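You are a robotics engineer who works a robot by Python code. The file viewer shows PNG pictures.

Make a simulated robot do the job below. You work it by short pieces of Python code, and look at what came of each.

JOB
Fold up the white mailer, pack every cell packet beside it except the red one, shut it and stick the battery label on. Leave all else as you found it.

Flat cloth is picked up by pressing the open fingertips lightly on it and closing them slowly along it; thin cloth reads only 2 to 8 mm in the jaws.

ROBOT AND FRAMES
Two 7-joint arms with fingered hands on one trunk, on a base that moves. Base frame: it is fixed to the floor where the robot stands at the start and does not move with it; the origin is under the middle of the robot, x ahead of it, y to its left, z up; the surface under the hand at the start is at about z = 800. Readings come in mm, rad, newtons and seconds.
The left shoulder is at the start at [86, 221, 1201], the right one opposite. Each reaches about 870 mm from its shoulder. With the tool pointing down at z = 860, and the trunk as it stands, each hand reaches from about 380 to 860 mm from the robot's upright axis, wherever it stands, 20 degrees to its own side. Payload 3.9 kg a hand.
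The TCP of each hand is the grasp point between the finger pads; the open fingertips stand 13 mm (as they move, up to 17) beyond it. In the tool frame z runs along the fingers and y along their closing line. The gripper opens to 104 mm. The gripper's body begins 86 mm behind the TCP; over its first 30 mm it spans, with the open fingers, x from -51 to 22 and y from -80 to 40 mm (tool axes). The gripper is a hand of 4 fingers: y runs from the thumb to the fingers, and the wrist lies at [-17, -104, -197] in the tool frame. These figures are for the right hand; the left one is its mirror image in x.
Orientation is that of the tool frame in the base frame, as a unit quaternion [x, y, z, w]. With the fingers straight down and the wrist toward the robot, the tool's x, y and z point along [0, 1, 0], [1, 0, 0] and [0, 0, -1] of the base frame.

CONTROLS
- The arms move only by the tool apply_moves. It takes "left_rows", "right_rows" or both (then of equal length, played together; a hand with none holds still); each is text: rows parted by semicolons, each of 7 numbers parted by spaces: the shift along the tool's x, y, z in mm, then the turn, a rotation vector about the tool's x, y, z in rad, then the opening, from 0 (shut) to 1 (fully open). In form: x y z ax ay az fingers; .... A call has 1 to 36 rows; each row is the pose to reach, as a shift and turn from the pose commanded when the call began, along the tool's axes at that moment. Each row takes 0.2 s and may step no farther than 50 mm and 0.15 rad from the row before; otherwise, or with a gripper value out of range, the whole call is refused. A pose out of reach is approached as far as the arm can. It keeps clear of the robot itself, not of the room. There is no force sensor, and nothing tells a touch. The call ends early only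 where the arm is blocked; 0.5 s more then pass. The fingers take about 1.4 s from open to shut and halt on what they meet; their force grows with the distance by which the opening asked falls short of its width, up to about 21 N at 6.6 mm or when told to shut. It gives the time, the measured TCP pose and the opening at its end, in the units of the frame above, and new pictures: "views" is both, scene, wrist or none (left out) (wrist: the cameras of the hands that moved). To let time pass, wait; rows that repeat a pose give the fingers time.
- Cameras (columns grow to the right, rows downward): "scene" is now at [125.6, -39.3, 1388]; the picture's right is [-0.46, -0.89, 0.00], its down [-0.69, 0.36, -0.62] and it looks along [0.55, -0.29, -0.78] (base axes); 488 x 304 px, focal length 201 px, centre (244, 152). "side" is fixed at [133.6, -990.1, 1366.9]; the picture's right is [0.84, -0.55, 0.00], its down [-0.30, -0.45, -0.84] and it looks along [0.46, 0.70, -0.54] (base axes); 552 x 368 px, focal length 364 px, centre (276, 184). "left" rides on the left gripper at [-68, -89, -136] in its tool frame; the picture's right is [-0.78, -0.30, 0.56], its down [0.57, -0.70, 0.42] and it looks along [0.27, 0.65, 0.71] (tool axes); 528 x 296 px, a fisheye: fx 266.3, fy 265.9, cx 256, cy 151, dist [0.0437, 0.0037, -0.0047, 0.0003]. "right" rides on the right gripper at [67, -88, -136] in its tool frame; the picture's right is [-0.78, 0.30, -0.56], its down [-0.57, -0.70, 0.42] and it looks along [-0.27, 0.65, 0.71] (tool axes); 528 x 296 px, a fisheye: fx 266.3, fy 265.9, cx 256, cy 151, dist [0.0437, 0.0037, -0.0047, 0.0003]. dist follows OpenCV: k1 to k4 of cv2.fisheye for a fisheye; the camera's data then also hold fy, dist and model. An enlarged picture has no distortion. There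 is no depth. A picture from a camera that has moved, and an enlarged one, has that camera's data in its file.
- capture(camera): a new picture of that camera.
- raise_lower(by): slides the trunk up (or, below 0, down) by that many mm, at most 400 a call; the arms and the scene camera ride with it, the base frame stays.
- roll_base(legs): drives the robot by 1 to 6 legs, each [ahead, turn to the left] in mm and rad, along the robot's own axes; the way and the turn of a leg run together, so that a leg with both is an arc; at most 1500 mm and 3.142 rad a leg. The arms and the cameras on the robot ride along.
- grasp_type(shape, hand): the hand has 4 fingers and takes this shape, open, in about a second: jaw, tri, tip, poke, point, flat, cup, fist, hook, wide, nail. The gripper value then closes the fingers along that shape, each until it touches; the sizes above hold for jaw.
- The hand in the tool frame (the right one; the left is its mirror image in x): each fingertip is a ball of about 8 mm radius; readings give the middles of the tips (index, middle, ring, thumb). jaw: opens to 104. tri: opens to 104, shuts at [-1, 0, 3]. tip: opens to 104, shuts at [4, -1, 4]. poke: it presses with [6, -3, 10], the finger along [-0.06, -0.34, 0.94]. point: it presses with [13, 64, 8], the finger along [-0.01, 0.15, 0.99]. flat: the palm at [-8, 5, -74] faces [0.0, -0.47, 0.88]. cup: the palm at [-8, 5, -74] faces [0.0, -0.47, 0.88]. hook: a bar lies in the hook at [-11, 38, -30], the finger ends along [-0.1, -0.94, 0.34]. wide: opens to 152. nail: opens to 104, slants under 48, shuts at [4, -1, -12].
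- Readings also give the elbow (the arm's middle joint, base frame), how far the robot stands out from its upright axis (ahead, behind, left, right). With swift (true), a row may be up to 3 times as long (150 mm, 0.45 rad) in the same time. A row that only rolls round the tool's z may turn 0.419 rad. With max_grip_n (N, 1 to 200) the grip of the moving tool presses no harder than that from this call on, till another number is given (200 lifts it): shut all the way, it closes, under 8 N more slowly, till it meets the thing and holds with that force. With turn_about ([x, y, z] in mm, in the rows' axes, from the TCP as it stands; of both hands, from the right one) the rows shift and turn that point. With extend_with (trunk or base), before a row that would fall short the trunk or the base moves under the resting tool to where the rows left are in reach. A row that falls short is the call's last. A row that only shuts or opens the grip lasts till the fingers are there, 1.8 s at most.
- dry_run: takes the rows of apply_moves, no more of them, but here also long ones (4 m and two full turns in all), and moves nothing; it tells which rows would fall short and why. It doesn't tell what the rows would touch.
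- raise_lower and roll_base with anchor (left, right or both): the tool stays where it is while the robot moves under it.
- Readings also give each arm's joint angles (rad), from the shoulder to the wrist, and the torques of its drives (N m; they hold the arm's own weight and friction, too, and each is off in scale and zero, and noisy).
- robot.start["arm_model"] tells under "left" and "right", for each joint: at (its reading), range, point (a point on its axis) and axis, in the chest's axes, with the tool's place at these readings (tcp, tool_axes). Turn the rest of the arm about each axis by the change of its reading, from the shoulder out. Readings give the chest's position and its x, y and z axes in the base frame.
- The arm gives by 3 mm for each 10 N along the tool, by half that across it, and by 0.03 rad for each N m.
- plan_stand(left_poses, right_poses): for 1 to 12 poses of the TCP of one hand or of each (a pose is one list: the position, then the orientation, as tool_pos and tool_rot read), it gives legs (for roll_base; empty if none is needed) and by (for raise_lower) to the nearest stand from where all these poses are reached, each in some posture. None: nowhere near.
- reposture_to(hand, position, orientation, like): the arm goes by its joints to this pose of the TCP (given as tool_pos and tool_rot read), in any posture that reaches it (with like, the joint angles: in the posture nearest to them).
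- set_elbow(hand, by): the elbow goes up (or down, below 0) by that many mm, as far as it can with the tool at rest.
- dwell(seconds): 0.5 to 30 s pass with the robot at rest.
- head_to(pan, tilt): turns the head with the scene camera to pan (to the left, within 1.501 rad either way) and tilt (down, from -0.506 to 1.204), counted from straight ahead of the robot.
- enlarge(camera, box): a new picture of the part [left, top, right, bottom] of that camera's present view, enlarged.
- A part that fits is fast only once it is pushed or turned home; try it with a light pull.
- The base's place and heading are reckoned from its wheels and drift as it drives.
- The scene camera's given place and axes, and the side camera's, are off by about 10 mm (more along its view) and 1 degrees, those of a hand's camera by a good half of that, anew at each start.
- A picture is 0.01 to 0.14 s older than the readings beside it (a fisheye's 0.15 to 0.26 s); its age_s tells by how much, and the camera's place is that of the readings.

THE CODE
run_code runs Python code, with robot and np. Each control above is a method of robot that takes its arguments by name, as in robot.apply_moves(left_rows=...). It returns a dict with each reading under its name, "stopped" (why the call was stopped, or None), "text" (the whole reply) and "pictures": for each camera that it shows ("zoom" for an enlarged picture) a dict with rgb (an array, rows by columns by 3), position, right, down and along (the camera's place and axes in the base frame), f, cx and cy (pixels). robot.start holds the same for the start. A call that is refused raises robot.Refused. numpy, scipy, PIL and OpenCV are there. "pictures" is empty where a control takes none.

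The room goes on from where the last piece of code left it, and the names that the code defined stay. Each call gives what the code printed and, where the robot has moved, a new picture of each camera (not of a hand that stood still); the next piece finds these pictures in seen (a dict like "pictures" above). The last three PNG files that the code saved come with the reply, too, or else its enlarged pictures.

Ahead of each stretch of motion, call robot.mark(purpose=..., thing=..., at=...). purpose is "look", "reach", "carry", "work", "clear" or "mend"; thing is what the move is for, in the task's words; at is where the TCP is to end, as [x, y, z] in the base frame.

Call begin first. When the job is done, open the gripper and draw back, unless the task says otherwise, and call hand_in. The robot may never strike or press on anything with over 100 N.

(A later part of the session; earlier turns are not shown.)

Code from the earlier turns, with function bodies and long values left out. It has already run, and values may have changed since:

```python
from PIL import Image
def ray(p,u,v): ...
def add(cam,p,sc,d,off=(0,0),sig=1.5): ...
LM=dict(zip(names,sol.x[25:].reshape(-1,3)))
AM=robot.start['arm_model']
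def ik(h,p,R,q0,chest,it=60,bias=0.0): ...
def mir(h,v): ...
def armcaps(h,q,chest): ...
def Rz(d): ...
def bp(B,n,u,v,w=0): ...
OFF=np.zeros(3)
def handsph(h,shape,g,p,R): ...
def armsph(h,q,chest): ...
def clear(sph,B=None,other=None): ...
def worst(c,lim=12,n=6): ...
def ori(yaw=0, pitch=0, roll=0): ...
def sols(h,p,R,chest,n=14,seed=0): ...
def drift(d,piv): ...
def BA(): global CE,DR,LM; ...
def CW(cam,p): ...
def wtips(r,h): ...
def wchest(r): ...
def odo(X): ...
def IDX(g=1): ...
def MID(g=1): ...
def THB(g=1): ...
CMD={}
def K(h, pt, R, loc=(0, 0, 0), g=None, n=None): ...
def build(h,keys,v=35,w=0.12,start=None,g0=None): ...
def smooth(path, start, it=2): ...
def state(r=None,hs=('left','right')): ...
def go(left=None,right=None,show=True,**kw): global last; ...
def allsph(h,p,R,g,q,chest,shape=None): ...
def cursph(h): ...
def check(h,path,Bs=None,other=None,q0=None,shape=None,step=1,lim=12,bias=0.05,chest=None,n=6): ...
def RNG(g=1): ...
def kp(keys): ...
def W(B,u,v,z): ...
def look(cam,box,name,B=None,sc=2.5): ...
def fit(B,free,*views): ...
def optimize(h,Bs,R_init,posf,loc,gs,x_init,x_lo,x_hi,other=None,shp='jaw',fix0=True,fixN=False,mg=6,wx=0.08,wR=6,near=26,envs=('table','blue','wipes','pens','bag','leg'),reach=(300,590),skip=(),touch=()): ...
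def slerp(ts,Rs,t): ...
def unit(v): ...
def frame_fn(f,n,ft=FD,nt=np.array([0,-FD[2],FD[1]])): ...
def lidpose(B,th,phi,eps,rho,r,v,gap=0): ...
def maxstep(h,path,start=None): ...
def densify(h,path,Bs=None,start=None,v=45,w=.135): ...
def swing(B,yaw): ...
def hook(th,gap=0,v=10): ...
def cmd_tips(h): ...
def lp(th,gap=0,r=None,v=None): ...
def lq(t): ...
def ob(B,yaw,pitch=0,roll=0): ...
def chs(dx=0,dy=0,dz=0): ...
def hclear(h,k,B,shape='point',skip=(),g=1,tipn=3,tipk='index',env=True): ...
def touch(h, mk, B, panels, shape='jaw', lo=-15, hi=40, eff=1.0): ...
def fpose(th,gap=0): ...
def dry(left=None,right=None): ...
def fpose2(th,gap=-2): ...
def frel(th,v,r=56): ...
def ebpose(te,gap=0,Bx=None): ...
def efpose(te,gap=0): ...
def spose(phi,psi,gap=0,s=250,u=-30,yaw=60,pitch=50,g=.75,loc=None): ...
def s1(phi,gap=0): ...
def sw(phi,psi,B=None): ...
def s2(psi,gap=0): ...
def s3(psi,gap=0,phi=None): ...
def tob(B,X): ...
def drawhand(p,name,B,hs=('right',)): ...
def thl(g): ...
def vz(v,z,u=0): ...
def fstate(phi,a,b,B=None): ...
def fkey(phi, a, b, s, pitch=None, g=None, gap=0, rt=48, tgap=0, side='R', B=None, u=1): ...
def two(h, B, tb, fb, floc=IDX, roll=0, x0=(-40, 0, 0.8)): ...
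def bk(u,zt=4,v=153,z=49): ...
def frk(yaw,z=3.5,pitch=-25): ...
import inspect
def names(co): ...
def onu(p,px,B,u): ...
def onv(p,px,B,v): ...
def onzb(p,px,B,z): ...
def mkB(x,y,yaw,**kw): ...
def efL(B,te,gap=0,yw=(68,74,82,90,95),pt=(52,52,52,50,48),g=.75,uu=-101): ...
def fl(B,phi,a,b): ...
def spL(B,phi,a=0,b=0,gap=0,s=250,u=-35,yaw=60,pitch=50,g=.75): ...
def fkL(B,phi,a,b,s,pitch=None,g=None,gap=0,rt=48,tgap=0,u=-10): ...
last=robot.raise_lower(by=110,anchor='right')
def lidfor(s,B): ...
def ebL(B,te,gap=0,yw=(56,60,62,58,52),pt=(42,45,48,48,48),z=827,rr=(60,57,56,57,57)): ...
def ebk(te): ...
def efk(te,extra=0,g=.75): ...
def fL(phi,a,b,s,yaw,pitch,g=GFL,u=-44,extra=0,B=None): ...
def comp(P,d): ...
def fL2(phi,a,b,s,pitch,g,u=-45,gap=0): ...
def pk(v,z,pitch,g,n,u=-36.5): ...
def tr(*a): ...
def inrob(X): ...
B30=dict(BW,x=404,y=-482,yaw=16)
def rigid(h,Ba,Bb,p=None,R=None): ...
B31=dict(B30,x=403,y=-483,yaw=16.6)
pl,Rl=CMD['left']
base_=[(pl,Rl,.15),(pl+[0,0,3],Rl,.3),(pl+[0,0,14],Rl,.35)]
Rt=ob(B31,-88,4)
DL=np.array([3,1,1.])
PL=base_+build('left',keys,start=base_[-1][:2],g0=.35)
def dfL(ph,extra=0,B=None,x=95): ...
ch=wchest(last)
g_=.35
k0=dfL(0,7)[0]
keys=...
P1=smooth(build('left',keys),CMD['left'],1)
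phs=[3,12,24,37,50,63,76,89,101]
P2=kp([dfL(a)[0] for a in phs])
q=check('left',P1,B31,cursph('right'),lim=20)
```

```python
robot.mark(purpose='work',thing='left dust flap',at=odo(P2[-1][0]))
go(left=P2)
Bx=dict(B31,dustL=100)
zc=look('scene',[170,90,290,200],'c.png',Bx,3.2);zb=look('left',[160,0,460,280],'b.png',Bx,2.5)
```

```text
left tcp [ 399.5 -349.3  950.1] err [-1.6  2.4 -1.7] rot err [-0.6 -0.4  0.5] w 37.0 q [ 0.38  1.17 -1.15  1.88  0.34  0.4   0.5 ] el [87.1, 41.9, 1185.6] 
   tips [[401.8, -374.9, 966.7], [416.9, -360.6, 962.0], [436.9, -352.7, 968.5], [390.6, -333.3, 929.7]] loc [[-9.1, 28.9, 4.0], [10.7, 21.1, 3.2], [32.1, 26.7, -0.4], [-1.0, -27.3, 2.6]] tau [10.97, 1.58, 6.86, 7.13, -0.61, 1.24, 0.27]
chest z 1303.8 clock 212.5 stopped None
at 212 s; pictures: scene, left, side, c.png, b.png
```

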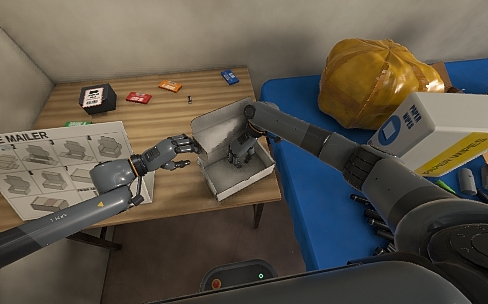

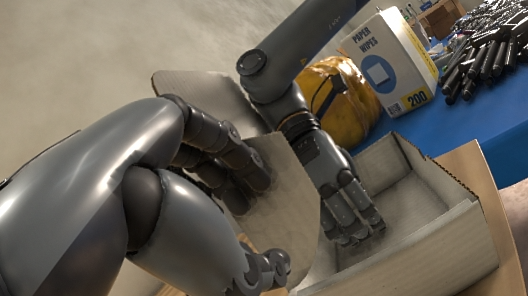

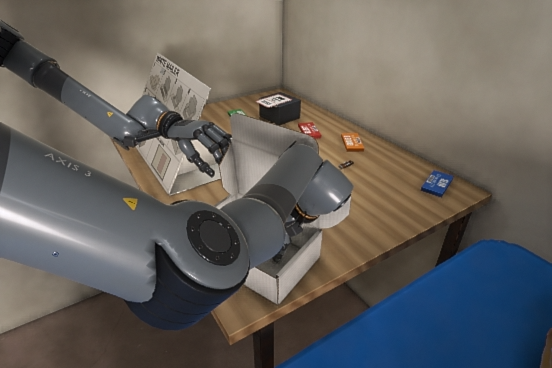

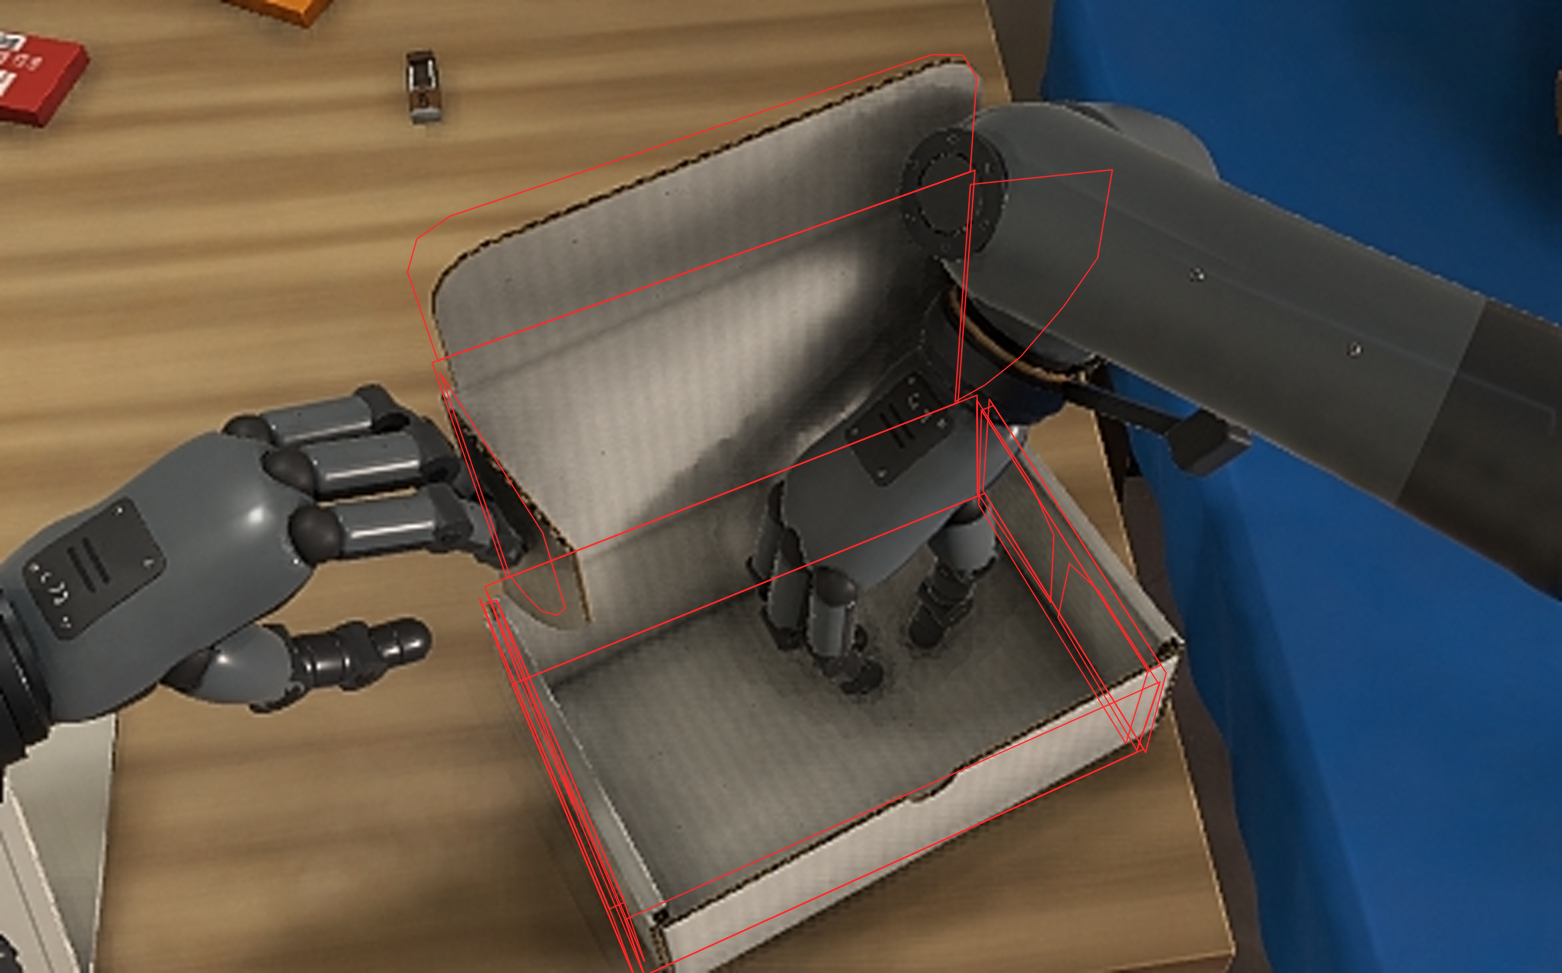

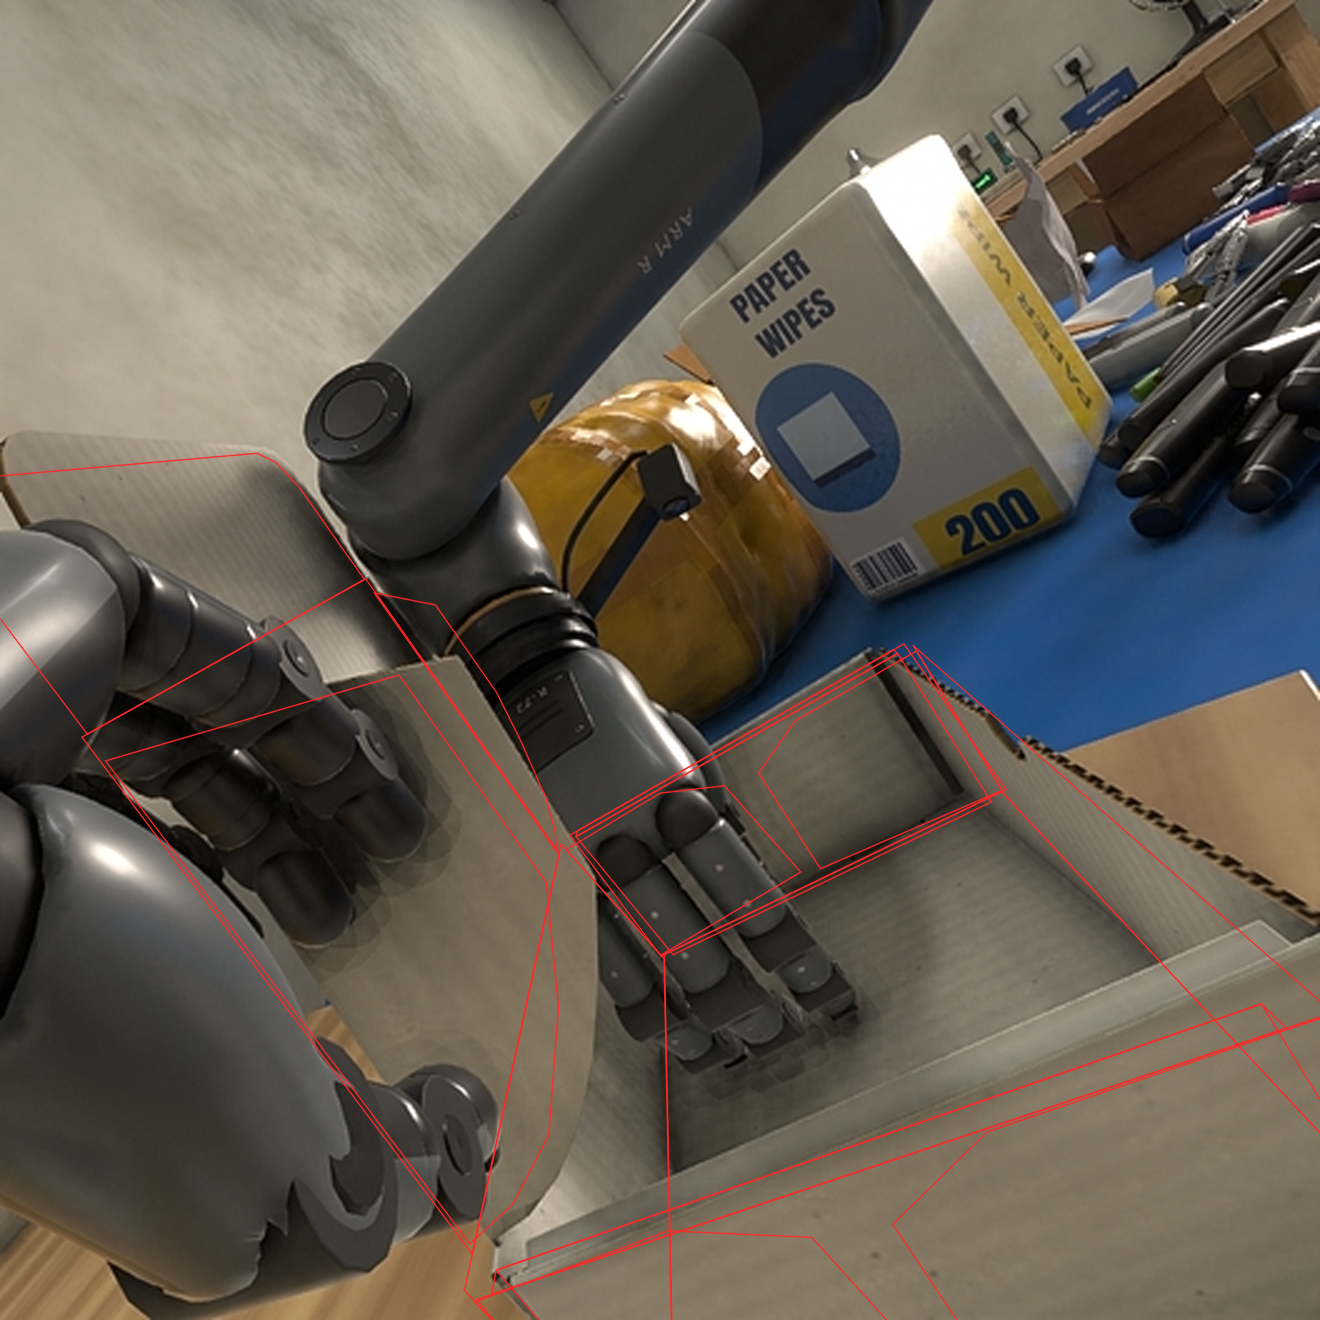

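```python
Image.fromarray(robot.start['pictures']['side']['rgb']).resize((1656,1104),Image.LANCZOS).save('a.png')
B32=fit(dict(B31,dustL=100),['x','y','yaw','lid','dustL'],(zc,{'frontR':(1178,650),'frontL':(662,925),'baseFR':(1160,733),'lidL':(445,393),'dustL':(572,548),'dustL2':(590,620)}))
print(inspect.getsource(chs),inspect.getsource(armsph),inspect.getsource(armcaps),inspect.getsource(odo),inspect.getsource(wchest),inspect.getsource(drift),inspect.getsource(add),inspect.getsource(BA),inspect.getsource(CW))
print(list(LM.keys()))
```

```text
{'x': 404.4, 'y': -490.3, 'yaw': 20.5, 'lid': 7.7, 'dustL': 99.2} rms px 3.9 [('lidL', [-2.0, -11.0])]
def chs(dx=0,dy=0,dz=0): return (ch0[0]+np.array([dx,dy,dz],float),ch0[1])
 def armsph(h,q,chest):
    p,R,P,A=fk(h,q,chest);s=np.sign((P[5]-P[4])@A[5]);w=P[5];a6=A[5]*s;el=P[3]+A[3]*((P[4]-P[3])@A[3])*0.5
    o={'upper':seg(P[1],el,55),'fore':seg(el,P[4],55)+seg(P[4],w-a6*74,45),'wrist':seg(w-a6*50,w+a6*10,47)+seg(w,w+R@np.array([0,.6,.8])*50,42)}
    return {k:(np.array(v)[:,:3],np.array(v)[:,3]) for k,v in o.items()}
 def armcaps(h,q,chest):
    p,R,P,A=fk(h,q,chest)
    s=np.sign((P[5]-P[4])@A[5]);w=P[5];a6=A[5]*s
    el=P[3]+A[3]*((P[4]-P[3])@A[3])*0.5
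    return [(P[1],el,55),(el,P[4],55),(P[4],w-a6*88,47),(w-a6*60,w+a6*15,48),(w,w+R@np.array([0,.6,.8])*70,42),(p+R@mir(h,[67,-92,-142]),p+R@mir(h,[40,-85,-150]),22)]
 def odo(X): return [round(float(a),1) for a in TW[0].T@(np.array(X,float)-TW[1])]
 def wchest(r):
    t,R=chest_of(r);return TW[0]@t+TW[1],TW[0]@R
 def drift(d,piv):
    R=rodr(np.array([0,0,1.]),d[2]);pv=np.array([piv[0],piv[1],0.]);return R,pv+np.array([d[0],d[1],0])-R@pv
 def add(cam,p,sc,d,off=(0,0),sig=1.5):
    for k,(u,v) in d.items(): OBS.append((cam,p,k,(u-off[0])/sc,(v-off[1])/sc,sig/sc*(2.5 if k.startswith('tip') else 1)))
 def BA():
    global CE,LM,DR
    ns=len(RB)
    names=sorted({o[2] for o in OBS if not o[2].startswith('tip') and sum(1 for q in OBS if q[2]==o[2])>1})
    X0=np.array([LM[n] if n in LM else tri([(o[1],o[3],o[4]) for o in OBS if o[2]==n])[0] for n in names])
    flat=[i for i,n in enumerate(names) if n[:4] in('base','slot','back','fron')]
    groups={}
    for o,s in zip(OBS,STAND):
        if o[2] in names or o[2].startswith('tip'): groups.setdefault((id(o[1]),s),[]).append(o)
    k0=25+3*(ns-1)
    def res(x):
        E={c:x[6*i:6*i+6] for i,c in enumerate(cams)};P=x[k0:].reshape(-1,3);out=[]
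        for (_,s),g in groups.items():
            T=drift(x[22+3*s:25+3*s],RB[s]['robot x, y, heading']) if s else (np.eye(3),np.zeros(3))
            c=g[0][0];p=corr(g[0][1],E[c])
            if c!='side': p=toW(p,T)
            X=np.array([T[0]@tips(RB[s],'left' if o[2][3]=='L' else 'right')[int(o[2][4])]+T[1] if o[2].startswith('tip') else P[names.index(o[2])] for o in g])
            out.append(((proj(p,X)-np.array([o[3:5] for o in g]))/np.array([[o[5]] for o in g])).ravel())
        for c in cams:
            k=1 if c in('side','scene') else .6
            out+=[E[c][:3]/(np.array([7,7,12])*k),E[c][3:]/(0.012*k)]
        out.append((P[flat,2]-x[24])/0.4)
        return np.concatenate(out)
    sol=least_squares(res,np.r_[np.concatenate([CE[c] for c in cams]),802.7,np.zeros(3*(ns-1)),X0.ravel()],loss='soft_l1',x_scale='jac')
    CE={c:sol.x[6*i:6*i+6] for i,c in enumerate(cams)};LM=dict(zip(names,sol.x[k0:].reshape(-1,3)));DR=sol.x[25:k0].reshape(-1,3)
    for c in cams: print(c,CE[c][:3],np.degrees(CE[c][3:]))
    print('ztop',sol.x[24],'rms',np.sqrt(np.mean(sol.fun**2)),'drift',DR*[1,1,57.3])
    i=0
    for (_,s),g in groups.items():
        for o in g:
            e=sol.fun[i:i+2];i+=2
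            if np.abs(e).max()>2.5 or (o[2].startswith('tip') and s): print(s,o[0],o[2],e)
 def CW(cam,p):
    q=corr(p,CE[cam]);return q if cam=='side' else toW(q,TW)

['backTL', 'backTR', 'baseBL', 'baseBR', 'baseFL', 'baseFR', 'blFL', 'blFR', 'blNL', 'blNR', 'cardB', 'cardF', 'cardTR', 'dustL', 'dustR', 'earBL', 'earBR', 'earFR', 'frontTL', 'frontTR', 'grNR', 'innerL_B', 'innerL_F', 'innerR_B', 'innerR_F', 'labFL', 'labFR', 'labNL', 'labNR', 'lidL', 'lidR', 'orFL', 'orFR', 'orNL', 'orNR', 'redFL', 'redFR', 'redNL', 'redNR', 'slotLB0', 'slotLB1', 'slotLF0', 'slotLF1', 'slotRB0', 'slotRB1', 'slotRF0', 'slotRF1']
at 212 s; pictures: a.png
```

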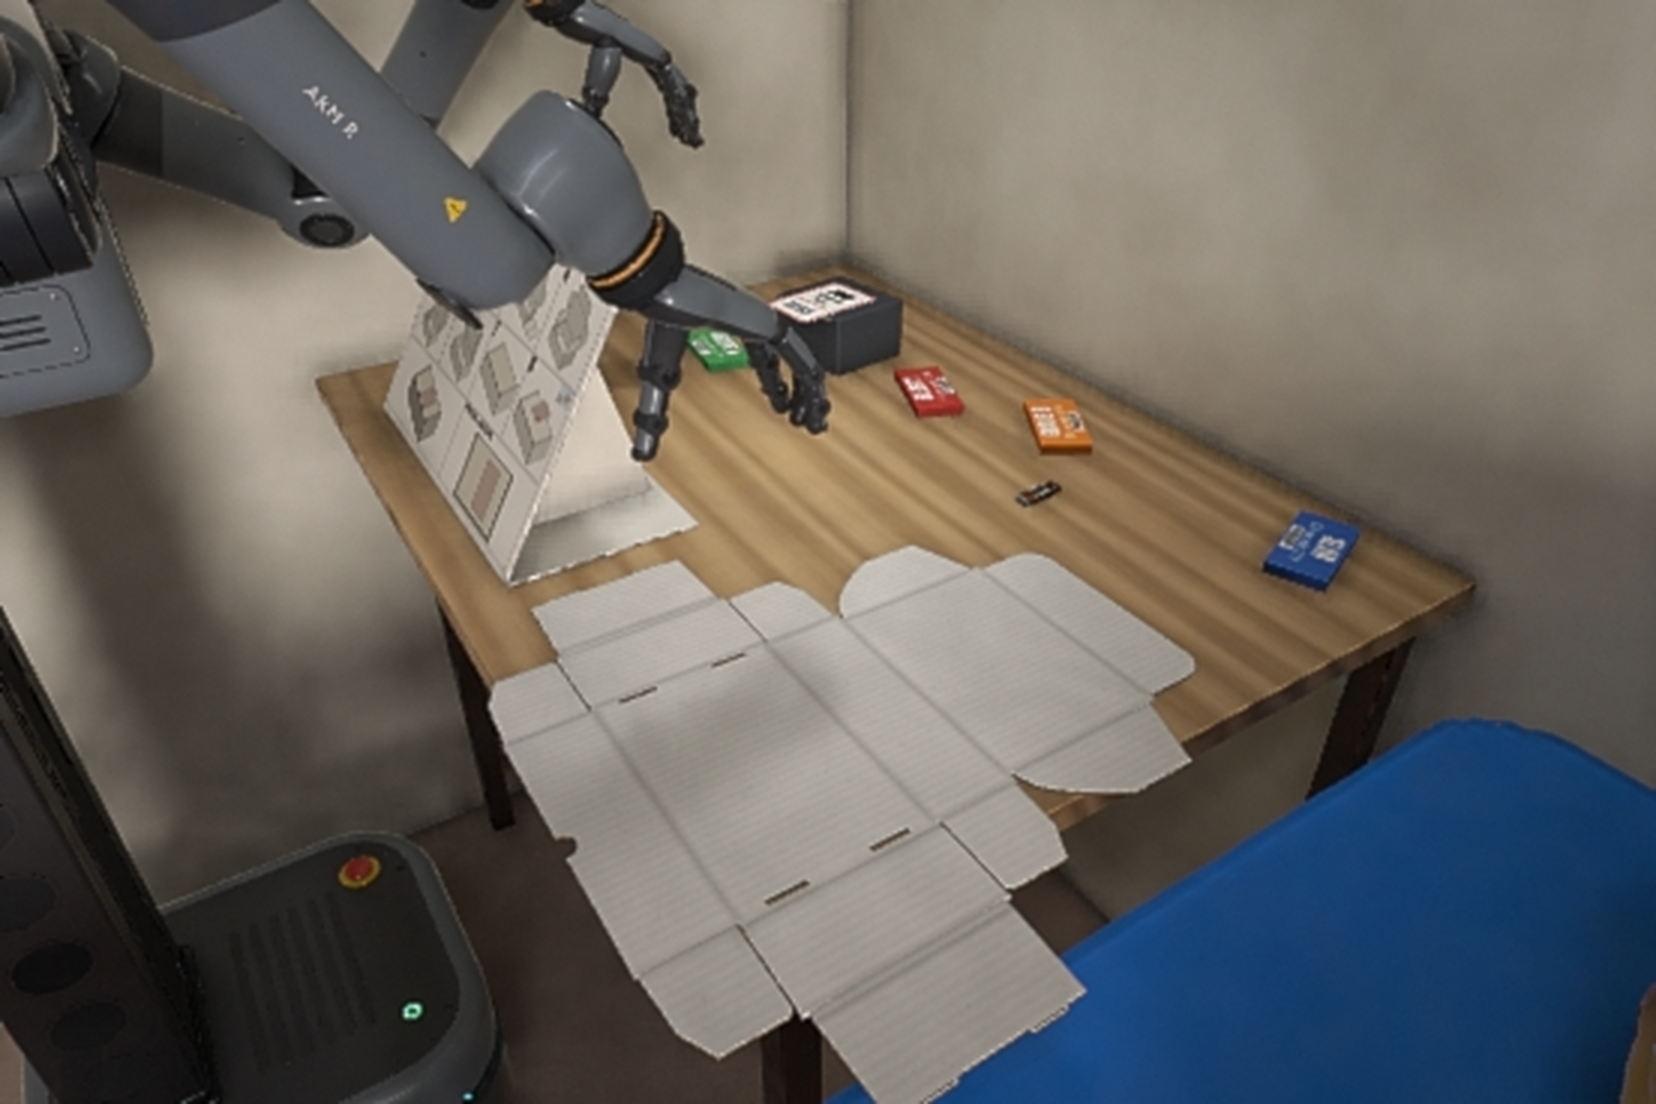

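```python
import inspect
state()
r=robot.capture(camera='side');from PIL import Image
Image.fromarray(r['pictures']['side']['rgb']).resize((1104,736),Image.LANCZOS).save('a.png')
r=robot.capture(camera='scene')
Image.fromarray(r['pictures']['scene']['rgb']).resize((976,608),Image.LANCZOS).save('b.png')
look('scene',[170,90,290,200],'c.png',B32,3.2)
print(LM)
```

```text
left tcp [ 399.5 -349.3  950.1] err [-1.6  2.4 -1.7] rot err [-0.6 -0.4  0.5] w 37.0 q [ 0.38  1.17 -1.15  1.88  0.34  0.4   0.5 ] el [87.1, 41.9, 1185.6] 
   tips [[401.8, -374.9, 966.7], [416.9, -360.6, 962.0], [436.9, -352.7, 968.5], [390.6, -333.3, 929.7]] loc [[-9.1, 28.9, 4.0], [10.7, 21.1, 3.2], [32.1, 26.7, -0.4], [-1.0, -27.3, 2.6]] tau [10.97, 1.58, 6.86, 7.13, -0.61, 1.24, 0.27]
right tcp [ 428.5 -517.4  814.9] err [1.  3.1 5.7] rot err [-0.2 -0.2  0.2] w 20.9 q [ 0.71  0.52 -0.89  1.23  1.54 -1.27 -1.35] el [192.3, -751.3, 1126.0] 
   tips [[416.3, -504.2, 812.1], [434.7, -500.0, 812.1], [451.8, -490.6, 812.5], [432.4, -532.9, 813.6]] loc [[7.3, 16.4, 3.3], [-11.5, 14.6, 2.0], [-30.6, 18.2, 0.3], [1.0, -15.9, 1.4]] tau [9.59, 1.24, 2.85, 4.05, -0.07, 0.42, -0.05]
chest z 1303.8 clock 212.5 stopped None
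{'backTL': array([ 549.25, -377.38,  802.68]), 'backTR': array([ 545.48, -600.32,  802.95]), 'baseBL': array([ 478.92, -370.83,  802.66]), 'baseBR': array([ 476.75, -603.27,  802.43]), 'baseFL': array([ 323.37, -369.18,  802.71]), 'baseFR': array([ 321.87, -601.98,  802.73]), 'blFL': array([1013.99, -488.97,  811.37]), 'blFR': array([1031.97, -540.48,  812.44]), 'blNL': array([ 910.5 , -526.72,  809.97]), 'blNR': array([ 928.49, -577.31,  811.86]), 'cardB': array([ 517.65, -176.29,  802.59]), 'cardF': array([ 326.47, -174.22,  801.22]), 'cardTR': array([ 477.29, -175.75, 1064.46]), 'dustL': array([ 667.73, -319.08,  802.3 ]), 'dustR': array([ 665.06, -657.68,  802.85]), 'earBL': array([ 530.36, -300.67,  802.5 ]), 'earBR': array([ 527.32, -673.92,  803.15]), 'earFR': array([ 269.75, -671.62,  802.4 ]), 'frontTL': array([ 254.56, -368.97,  802.75]), 'frontTR': array([ 253.16, -601.17,  802.74]), 'grNR': array([692.51, 127.89, 812.8 ]), 'innerL_B': array([ 471.76, -221.  ,  802.35]), 'innerL_F': array([ 332.19, -220.4 ,  803.34]), 'innerR_B': array([ 467.76, -752.31,  802.6 ]), 'innerR_F': array([ 328.75, -751.18,  802.53]), 'labFL': array([890.28, 142.01, 873.9 ]), 'labFR': array([898.25,  65.33, 874.64]), 'labNL': array([775.02, 126.87, 873.86]), 'labNR': array([784.48,  51.74, 874.34]), 'lidL': array([ 695.68, -381.02,  801.44]), 'lidR': array([ 693.33, -596.36,  802.35]), 'orFL': array([1002.24, -186.14,  810.65]), 'orFR': array([ 939.36, -279.88,  812.07]), 'orNL': array([ 952.03, -157.67,  811.25]), 'orNR': array([ 893.19, -249.95,  810.09]), 'redFL': array([927.97, -26.28, 811.49]), 'redFR': array([ 886.45, -128.83,  809.23]), 'redNL': array([875.73,  -7.01, 812.38]), 'redNR': array([ 834.8 , -108.97,  810.54]), 'slotLB0': array([ 425.69, -374.37,  802.98]), 'slotLB1':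 array([ 456.54, -374.67,  802.76]), 'slotLF0': array([ 345.44, -373.56,  803.16]), 'slotLF1': array([ 376.59, -373.93,  802.79]), 'slotRB0': array([ 423.7 , -598.37,  802.84]), 'slotRB1': array([ 454.8 , -598.39,  802.76]), 'slotRF0': array([ 343.5 , -597.58,  803.24]), 'slotRF1': array([ 374.78, -597.86,  802.8 ])}
at 212 s; pictures: a.png, b.png, c.png
```

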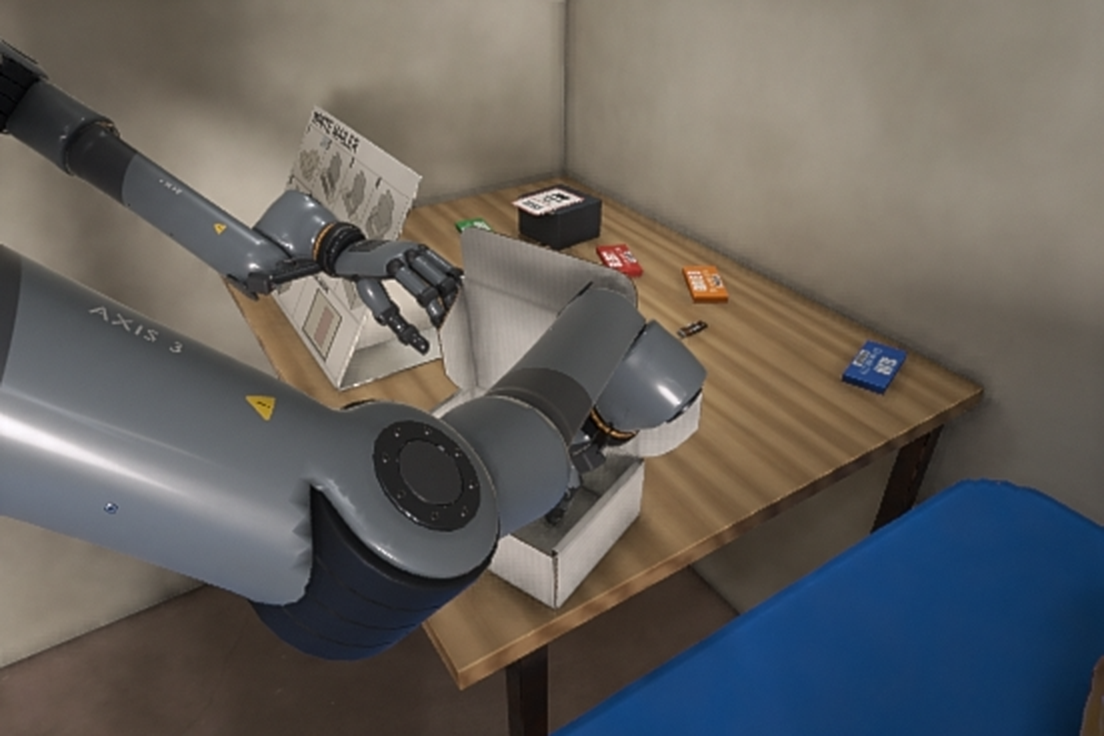

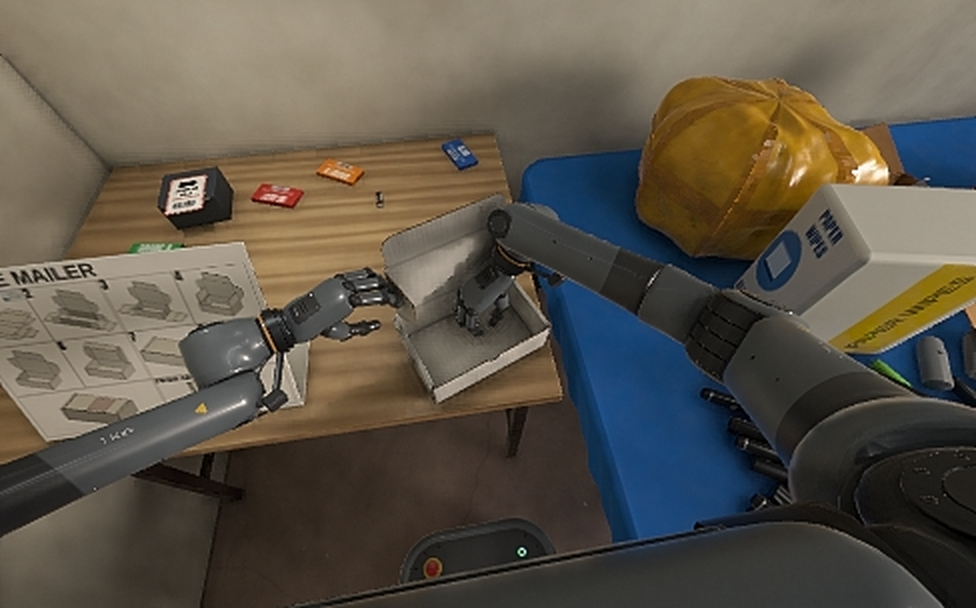

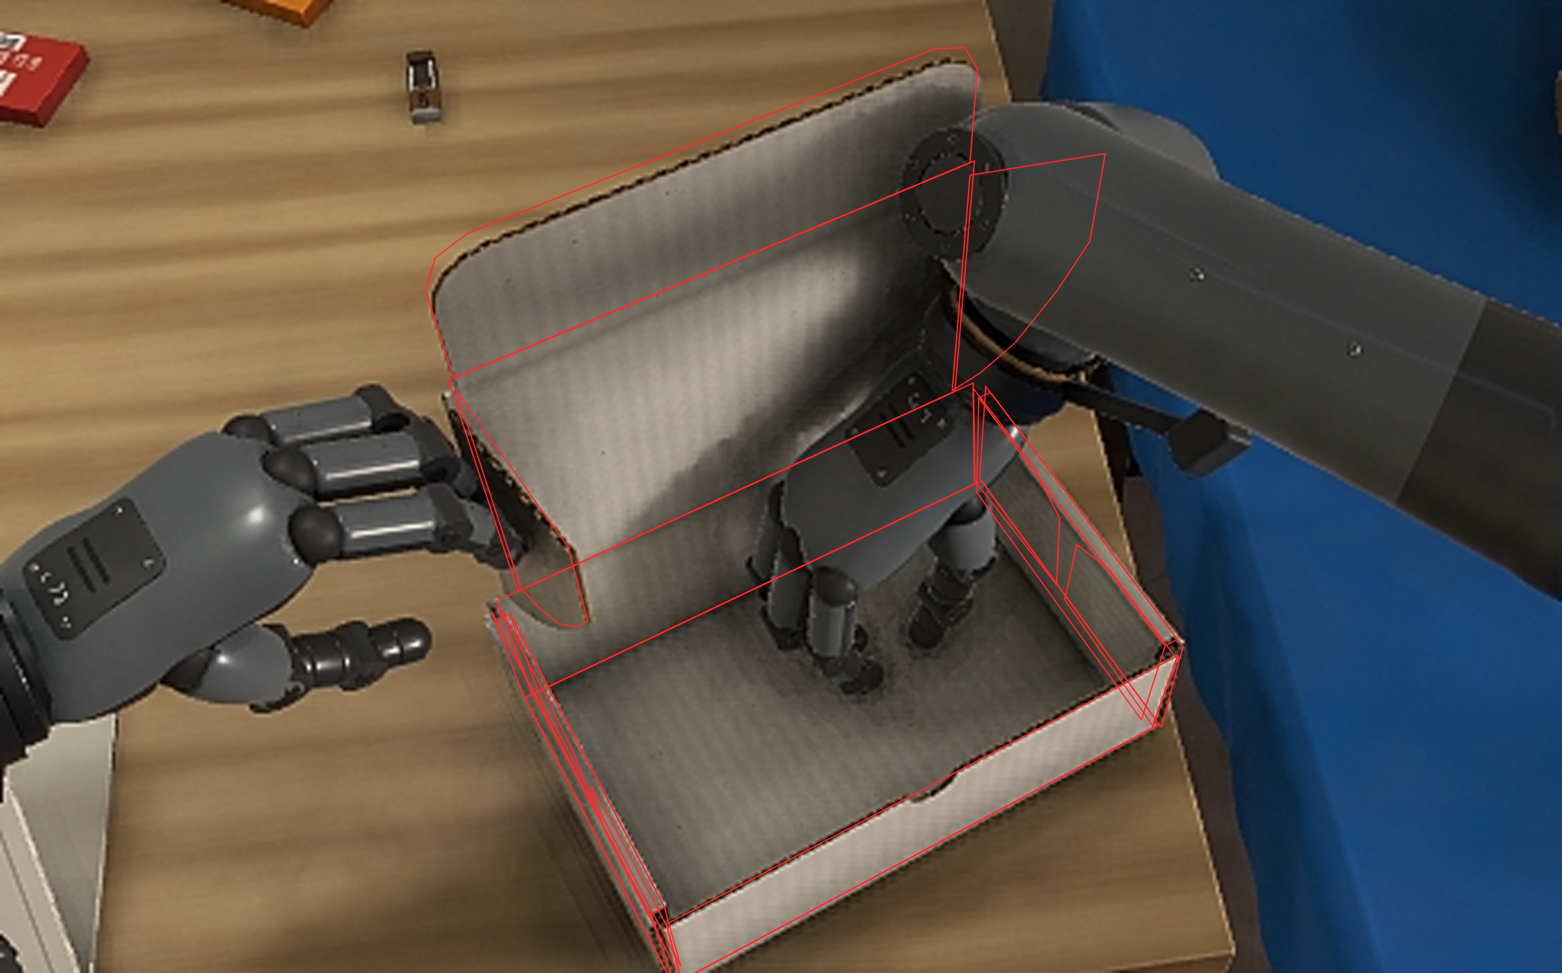

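```python
p=robot.start['pictures']['side']
Image.fromarray(p['rgb']).resize((1656,1104),Image.LANCZOS).save('a.png')
print(robot.start['text'][:3000])
print(last['text'])
```

```text
clock: 0.0
left_tool_pos: [601.9, 76.1, 1096.4]
left_tool_rot: [0.707, 0.707, -0.001, -0.001]
left_gripper_width: 103.4
left_shape: jaw
left_fingertips: [[-12.0, 58.8, 3.8], [11.2, 59.5, 3.8], [34.6, 60.5, 0.6], [-0.6, -60.2, 1.2]]
left_joint angles: [0.878, 0.33, -0.431, 1.885, 0.356, -1.941, 0.759]
left_joint torques: [16.11, 0.42, 4.97, 5.6, -0.88, 0.63, 0.21]
left_elbow: [327.2, 265.8, 1044.0]
right_tool_pos: [454.8, -357.2, 1002.7]
right_tool_rot: [0.707, 0.707, 0.0, -0.001]
right_gripper_width: 103.7
right_shape: jaw
right_fingertips: [[12.2, 59.5, 3.1], [-11.5, 59.4, 3.6], [-35.5, 58.5, 0.3], [0.2, -59.4, 0.5]]
right_joint angles: [0.072, 2.555, -0.632, 2.421, 0.611, -0.103, 1.717]
right_joint torques: [5.5, 8.02, 4.26, -4.04, -0.01, -0.01, 0.08]
right_elbow: [84.7, -395.6, 1427.9]
trunk travel left (down, up): [-646.0, 294.0]
robot x, y, heading: [-1.7, -1.2, -0.0]
stands out: [679.0, 235.0, 334.0, 473.0]
chest position: [-0.4, 0.5, 1192.8]
chest axes: [[1.0, 0.0, -0.0002], [0.0, 1.0, 0.0001], [0.0002, -0.0001, 1.0]]
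head pan, tilt: [-0.48, 0.899]
clock: 212.5
left_tool_pos: [407.0, -348.0, 950.1]
left_tool_rot: [0.909, 0.204, 0.08, 0.354]
left_gripper_width: 37.0
left_shape: jaw
left_fingertips: [[-9.1, 28.9, 4.0], [10.7, 21.1, 3.2], [32.1, 26.7, -0.4], [-1.0, -27.3, 2.6]]
left_joint angles: [0.384, 1.166, -1.147, 1.876, 0.34, 0.403, 0.496]
left_joint torques: [10.97, 1.58, 6.86, 7.13, -0.61, 1.24, 0.27]
left_elbow: [87.1, 41.9, 1185.6]
right_tool_pos: [434.0, -516.4, 814.9]
right_tool_rot: [-0.152, 0.988, -0.006, -0.033]
right_gripper_width: 20.9
right_shape: jaw
right_fingertips: [[7.3, 16.4, 3.3], [-11.5, 14.6, 2.0], [-30.6, 18.2, 0.3], [1.0, -15.9, 1.4]]
right_joint angles: [0.709, 0.515, -0.888, 1.227, 1.541, -1.271, -1.347]
right_joint torques: [9.59, 1.24, 2.85, 4.05, -0.07, 0.42, -0.05]
right_elbow: [192.3, -751.3, 1126.0]
left joints allow a turn about the tool's z of: [4.363, -1.571]
trunk travel left (down, up): [-757.0, 183.0]
robot x, y, heading: [-86.4, -428.6, -0.017]
stands out: [634.0, 235.0, 543.0, 399.0]
chest position: [-87.0, -426.0, 1303.8]
chest axes: [[0.9999, -0.0166, 0.0018], [0.0166, 0.9999, -0.001], [-0.0018, 0.001, 1.0]]
head pan, tilt: [-0.152, 1.002]
at 212 s; pictures: a.png
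```

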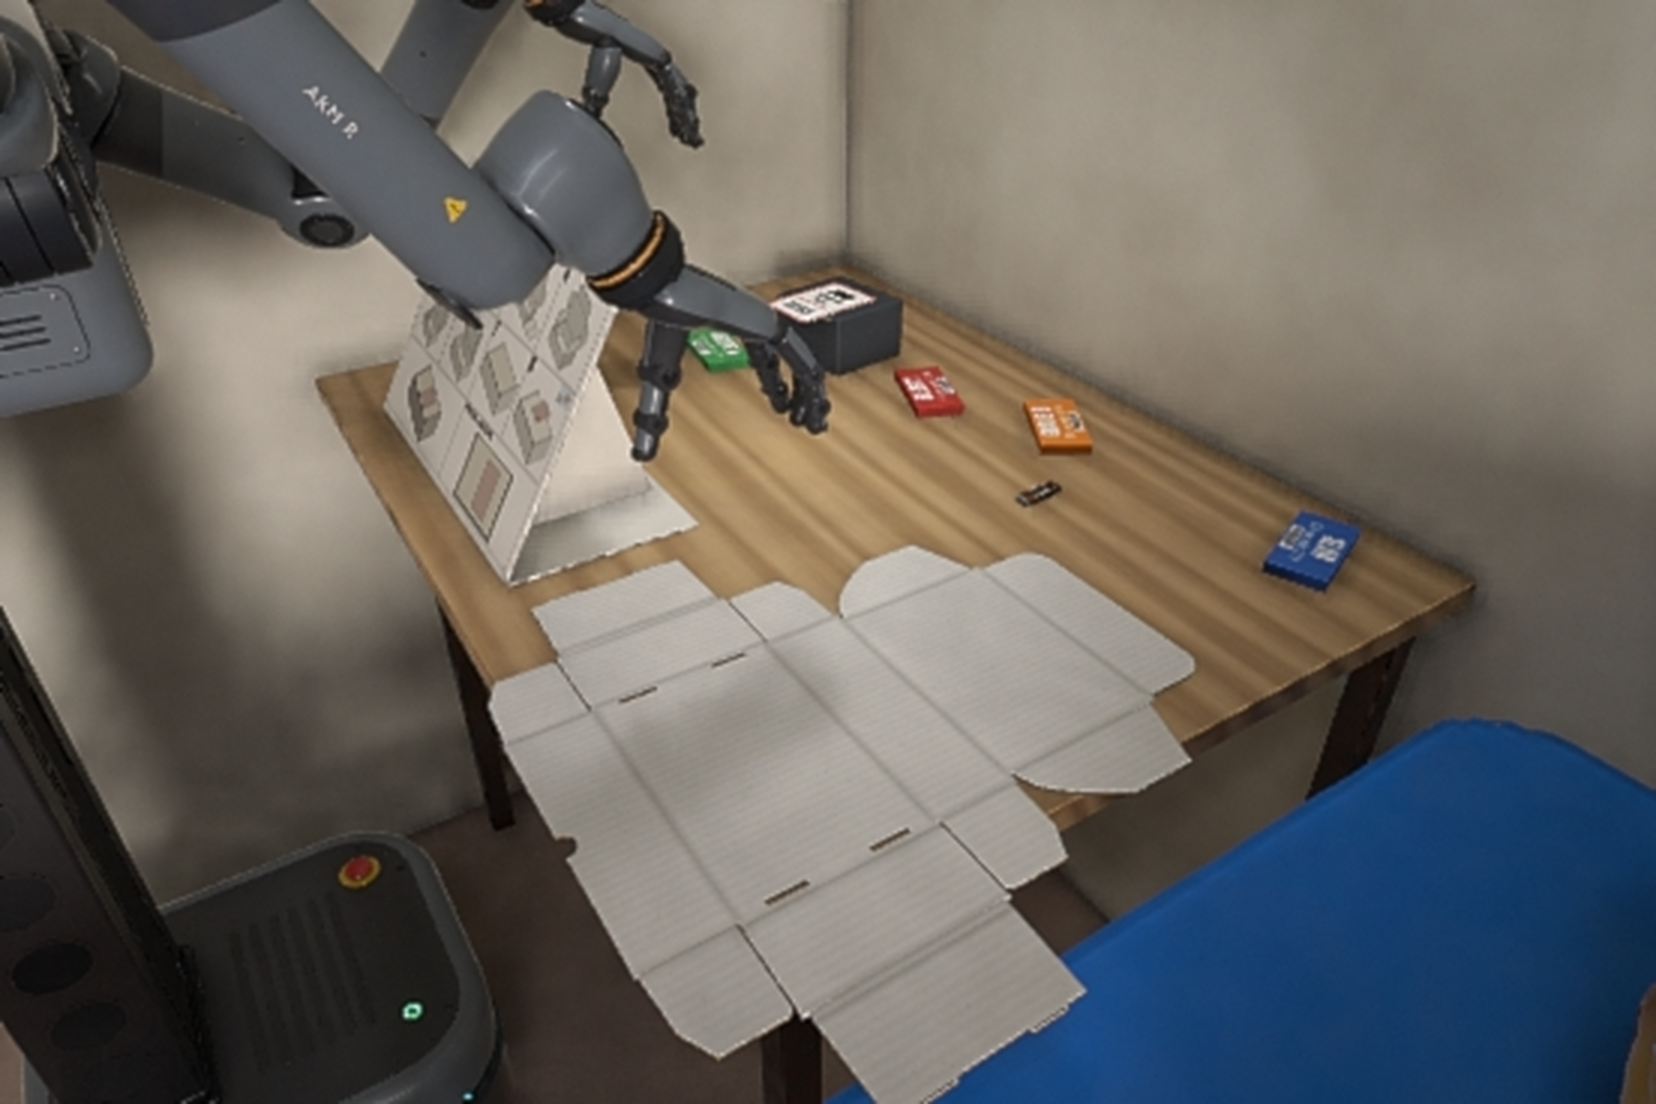

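```python
p=CW('side',robot.start['pictures']['side'])
for uv in [(152,350),(135,388),(0,415),(110,230),(95,270),(40,30)]:
    o,d=ray(p,uv[0]/3,uv[1]/3)
    print(uv,[(o+d*(y-o[1])/d[1]).round().tolist() for y in (-200,-150,-100,0,100,150)])
for uv in [(410,835),(497,1010),(360,832),(165,905),(505,1060)]:
    o,d=ray(p,uv[0]/3,uv[1]/3)
    print(uv,[(o+d*(z-o[2])/d[2]).round().tolist() for z in (150,250,300,350)])
for h in ('left','right'): print(AM[h]['lo'],AM[h]['hi'])
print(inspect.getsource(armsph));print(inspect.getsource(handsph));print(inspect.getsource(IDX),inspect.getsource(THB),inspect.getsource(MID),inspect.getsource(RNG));print(OFF)
```

```text
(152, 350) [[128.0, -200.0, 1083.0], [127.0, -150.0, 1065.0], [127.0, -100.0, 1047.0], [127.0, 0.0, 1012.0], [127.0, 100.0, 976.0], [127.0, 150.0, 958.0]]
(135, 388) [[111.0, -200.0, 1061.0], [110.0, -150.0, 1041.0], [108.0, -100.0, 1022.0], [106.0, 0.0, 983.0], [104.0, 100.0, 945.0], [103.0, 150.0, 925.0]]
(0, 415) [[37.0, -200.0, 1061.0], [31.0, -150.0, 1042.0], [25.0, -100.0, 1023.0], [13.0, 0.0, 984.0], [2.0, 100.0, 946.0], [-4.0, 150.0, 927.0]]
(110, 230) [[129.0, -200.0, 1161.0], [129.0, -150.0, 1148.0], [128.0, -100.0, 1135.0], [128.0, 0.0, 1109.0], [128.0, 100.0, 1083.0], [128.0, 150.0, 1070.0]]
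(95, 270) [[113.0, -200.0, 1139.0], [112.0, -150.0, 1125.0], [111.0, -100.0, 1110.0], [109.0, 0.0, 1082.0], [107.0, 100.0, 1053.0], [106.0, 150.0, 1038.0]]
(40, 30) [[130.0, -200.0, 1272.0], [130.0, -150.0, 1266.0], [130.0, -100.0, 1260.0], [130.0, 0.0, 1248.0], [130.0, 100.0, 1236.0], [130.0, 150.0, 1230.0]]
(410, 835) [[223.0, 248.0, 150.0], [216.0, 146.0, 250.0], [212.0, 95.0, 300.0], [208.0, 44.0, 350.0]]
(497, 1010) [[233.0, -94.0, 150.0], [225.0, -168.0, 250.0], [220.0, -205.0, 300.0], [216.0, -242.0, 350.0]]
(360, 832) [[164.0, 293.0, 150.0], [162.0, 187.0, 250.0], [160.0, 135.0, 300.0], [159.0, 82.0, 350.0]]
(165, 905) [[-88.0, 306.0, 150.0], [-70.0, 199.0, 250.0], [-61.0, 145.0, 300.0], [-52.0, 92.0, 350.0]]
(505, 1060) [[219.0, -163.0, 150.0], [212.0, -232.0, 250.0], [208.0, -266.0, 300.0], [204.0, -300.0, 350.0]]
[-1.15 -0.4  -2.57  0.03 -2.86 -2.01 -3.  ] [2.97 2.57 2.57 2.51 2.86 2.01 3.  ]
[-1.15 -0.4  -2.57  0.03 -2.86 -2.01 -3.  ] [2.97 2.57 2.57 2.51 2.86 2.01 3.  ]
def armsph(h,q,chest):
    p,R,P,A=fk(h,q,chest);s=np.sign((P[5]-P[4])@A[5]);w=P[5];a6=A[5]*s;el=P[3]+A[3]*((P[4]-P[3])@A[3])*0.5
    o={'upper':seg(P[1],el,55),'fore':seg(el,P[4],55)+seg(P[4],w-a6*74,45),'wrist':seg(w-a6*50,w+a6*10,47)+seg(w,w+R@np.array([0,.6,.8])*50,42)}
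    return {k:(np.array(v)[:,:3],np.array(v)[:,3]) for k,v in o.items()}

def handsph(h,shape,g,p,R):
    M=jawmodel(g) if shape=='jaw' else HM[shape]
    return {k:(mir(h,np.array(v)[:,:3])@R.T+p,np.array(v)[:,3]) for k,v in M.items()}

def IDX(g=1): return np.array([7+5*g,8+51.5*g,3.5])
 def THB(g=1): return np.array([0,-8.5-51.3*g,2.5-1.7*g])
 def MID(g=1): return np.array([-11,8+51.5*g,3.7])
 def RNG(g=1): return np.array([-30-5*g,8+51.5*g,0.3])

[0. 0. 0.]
at 212 s; pictures: none, as the robot has not moved
```

```python
B33=dict(B32,lid=27,dustL=55)
def stand(x,y,hd,z): return (np.array([x,y,z],float),Rz(hd))
PK={'blue':(np.mean([LM[k] for k in('blFL','blFR','blNL','blNR')],0)[:2],-70),'orange':(np.mean([LM[k] for k in('orFL','orFR','orNL','orNR')],0)[:2],-33),'green':(np.array([725,178.]),0)}
print(PK)
GP=(55-1)/103.  # opening on a packet
def pkpose(h,name,z=811.5,pitch=2,dy=0,off=0):
    c,yw=PK[name];R=ori(yw+dy,pitch)
    return K(h,[*(c+off*(Rz(yw)@[0,1,0])[:2]),z],R,(-6,0,0),g=0.8)
def trunksph(ch):
    X=np.array([[x,y,z] for x in (0,50,100) for y in (-120,-60,0,60,120) for z in (-130,-70,0)],float)
    return {'trunk':(X@ch[1].T+ch[0],np.full(len(X),32.))}
def evalstand(st,items,B=B33,n=8,verbose=True):
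    ch=stand(*st);out=[]
    for nm,h,k in items:
        S=sols(h,k['p'],k['R'],ch,n=n)
        o=[]
        for mg,q in S:
            c=clear(allsph(h,k['p'],k['R'],k['g'],q,ch,'jaw'),B);c={a:b for a,b in c.items() if not(a[1] in('table','base') and a[0] not in('wrist','fore','upper'))}
            o.append((round(float(mg),2),q.round(1).tolist(),worst(c,30,3)))
        if verbose:
            print(' ',nm,h,'wristdist %.0f'%np.linalg.norm(k['p']+k['R']@mir(h,(-17,-104,-197))-(ch[0]+ch[1]@[86,221 if h=='left' else -221,8])))
            for a in o[:3]: print('      ',a)
for st in [(200,-315,22,1300),(230,-300,15,1300)]:
    print(st)
    evalstand(st,[('blue','right',pkpose('right','blue')),('orange','right',pkpose('right','orange')),('orange','left',pkpose('left','orange')),('green','left',pkpose('left','green'))]+
      [('put%d'%y,h,K(h,W(B33,-10,-30,15),ob(B33,y,2),(-6,0,0),g=.6)) for h,y in (('right',0),('right',45),('left',-45),('left',-90),('left',0))])
```

```text
{'blue': (array([ 971.24, -533.37]), -70), 'orange': (array([ 946.7 , -218.41]), -33), 'green': (array([725., 178.]), 0)}
(200, -315, 22, 1300)
  blue right wristdist 640
       (0.46, [1.1, 0.2, 1.9, 0.5, 1.0, 0.9, -1.8], '')
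       (0.46, [0.8, 0.3, 0.8, 0.5, 2.1, 1.1, -1.8], '')
  orange right wristdist 656
  orange left wristdist 732
  green left wristdist 581
       (1.14, [0.6, 0.7, -0.9, 1.2, 0.9, -0.5, 0.2], 'fore/card:-35 index/disp:9 mid/disp:16')
       (0.54, [0.9, 0.8, -1.5, 0.9, -0.9, 0.3, 2.5], 'fore/card:-30 index/disp:9 mid/disp:16')
       (0.48, [0.5, 0.5, -0.3, 0.8, -2.1, 0.7, 2.5], 'fore/card:-38 index/disp:9 mid/disp:16')
  put0 right wristdist 316
       (0.02, [-0.6, 1.5, -1.0, 2.5, 2.3, 1.0, -1.2], 'thumb/front:6 fore/tuck:25 ring/back:29')
  put45 right wristdist 331
       (0.19, [2.6, 2.1, 2.1, 2.3, 1.8, 0.4, -1.3], 'fore/tuck:14 thumb/front:16 ring/back:24')
       (0.06, [-0.6, 1.7, -0.9, 2.5, 2.0, 0.4, -1.4], 'fore/tuck:8 thumb/front:16 wrist/tuck:21')
       (0.02, [-1.1, 1.4, -0.2, 2.2, -2.8, -0.1, -3.0], 'thumb/front:16 fore/dustR:18 ring/back:24')
  put-45 left wristdist 503
       (0.29, [-0.4, -0.1, -1.6, 1.4, -0.8, -1.0, 0.9], 'thumb/front:16 ring/back:24 index/inR:26')
       (0.28, [0.2, -0.1, -1.9, 1.5, -0.4, -1.2, 1.2], 'thumb/front:16 ring/back:24 index/inR:26')
       (0.24, [-0.1, -0.1, -1.4, 1.6, 2.6, 1.1, -2.5], 'fore/tuck:-18 fore/lid:2 wrist/tuck:3')
  put-90 left wristdist 485
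       (0.26, [-0.4, -0.1, -1.4, 1.6, -0.1, -1.0, -0.5], 'wrist/tuck:-32 wrist/lid:-32 wrist/dustL:-22')
       (0.21, [1.1, -0.2, -1.8, 1.5, -2.6, 0.7, -2.4], 'wrist/tuck:-31 wrist/lid:-25 wrist/dustL:-11')
       (0.02, [0.1, -0.0, -1.3, 1.6, -2.8, 0.9, 2.9], 'wrist/lid:-31 wrist/dustL:-27 wrist/tuck:-24')
  put0 left wristdist 569
       (0.06, [-0.4, -0.3, -1.5, 1.4, 2.0, 1.4, -1.8], 'thumb/front:6 fore/tuck:23 ring/back:29')
       (0.02, [-0.5, -0.4, -1.6, 1.0, -1.1, -1.4, 1.7], 'thumb/front:6 ring/back:29')
(230, -300, 15, 1300)
  blue right wristdist 633
       (0.56, [0.8, 0.2, 0.7, 0.7, 2.2, 1.2, -1.8], '')
       (0.45, [1.2, 0.0, 2.0, 0.7, 1.0, 0.8, -1.8], '')
       (0.02, [1.0, 0.2, 0.6, 0.1, -1.1, -1.0, 1.8], '')
  orange right wristdist 652
  orange left wristdist 681
  green left wristdist 533
       (1.04, [0.4, 1.0, -0.8, 1.5, 0.7, -0.5, 0.4], 'fore/card:-30 index/disp:9 mid/disp:16')
       (0.72, [0.9, 1.1, -1.8, 1.2, -0.6, 0.0, 2.3], 'fore/card:-26 index/disp:9 mid/disp:16')
       (0.45, [0.2, 0.5, 0.0, 1.2, -2.3, 0.8, 2.6], 'fore/card:-46 index/disp:9 mid/disp:16')
  put0 right wristdist 317
       (0.02, [-0.6, 1.5, -1.0, 2.5, 2.2, 0.9, -1.3], 'thumb/front:6 fore/tuck:24 ring/back:29')
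  put45 right wristdist 329
       (0.18, [2.6, 2.1, 2.1, 2.3, 1.8, 0.3, -1.4], 'fore/tuck:9 thumb/front:16 wrist/tuck:21')
       (0.05, [-0.4, 1.7, -1.1, 2.5, 2.0, 0.4, -1.5], 'fore/tuck:5 thumb/front:16 wrist/tuck:19')
       (0.02, [-1.1, -0.3, 0.4, 2.1, -2.0, 1.4, 1.1], 'thumb/front:16 ring/back:24 palm/lid:27')
  put-45 left wristdist 504
       (0.32, [-0.1, -0.1, -1.5, 1.7, 2.5, 1.2, -2.4], 'fore/tuck:-20 wrist/tuck:2 fore/lid:5')
       (0.29, [-0.4, -0.1, -1.6, 1.4, -0.9, -1.1, 1.0], 'thumb/front:16 ring/back:24 index/inR:26')
  put-90 left wristdist 476
       (0.16, [1.2, -0.2, -1.9, 1.6, -2.7, 0.8, -2.1], 'wrist/tuck:-38 wrist/lid:-23 fore/tuck:-20')
  put0 left wristdist 573
       (0.04, [-0.6, -0.4, -1.4, 1.3, 1.9, 1.4, -1.8], 'thumb/front:6 fore/tuck:22 ring/back:29')
at 212 s; pictures: none, as the robot has not moved
```

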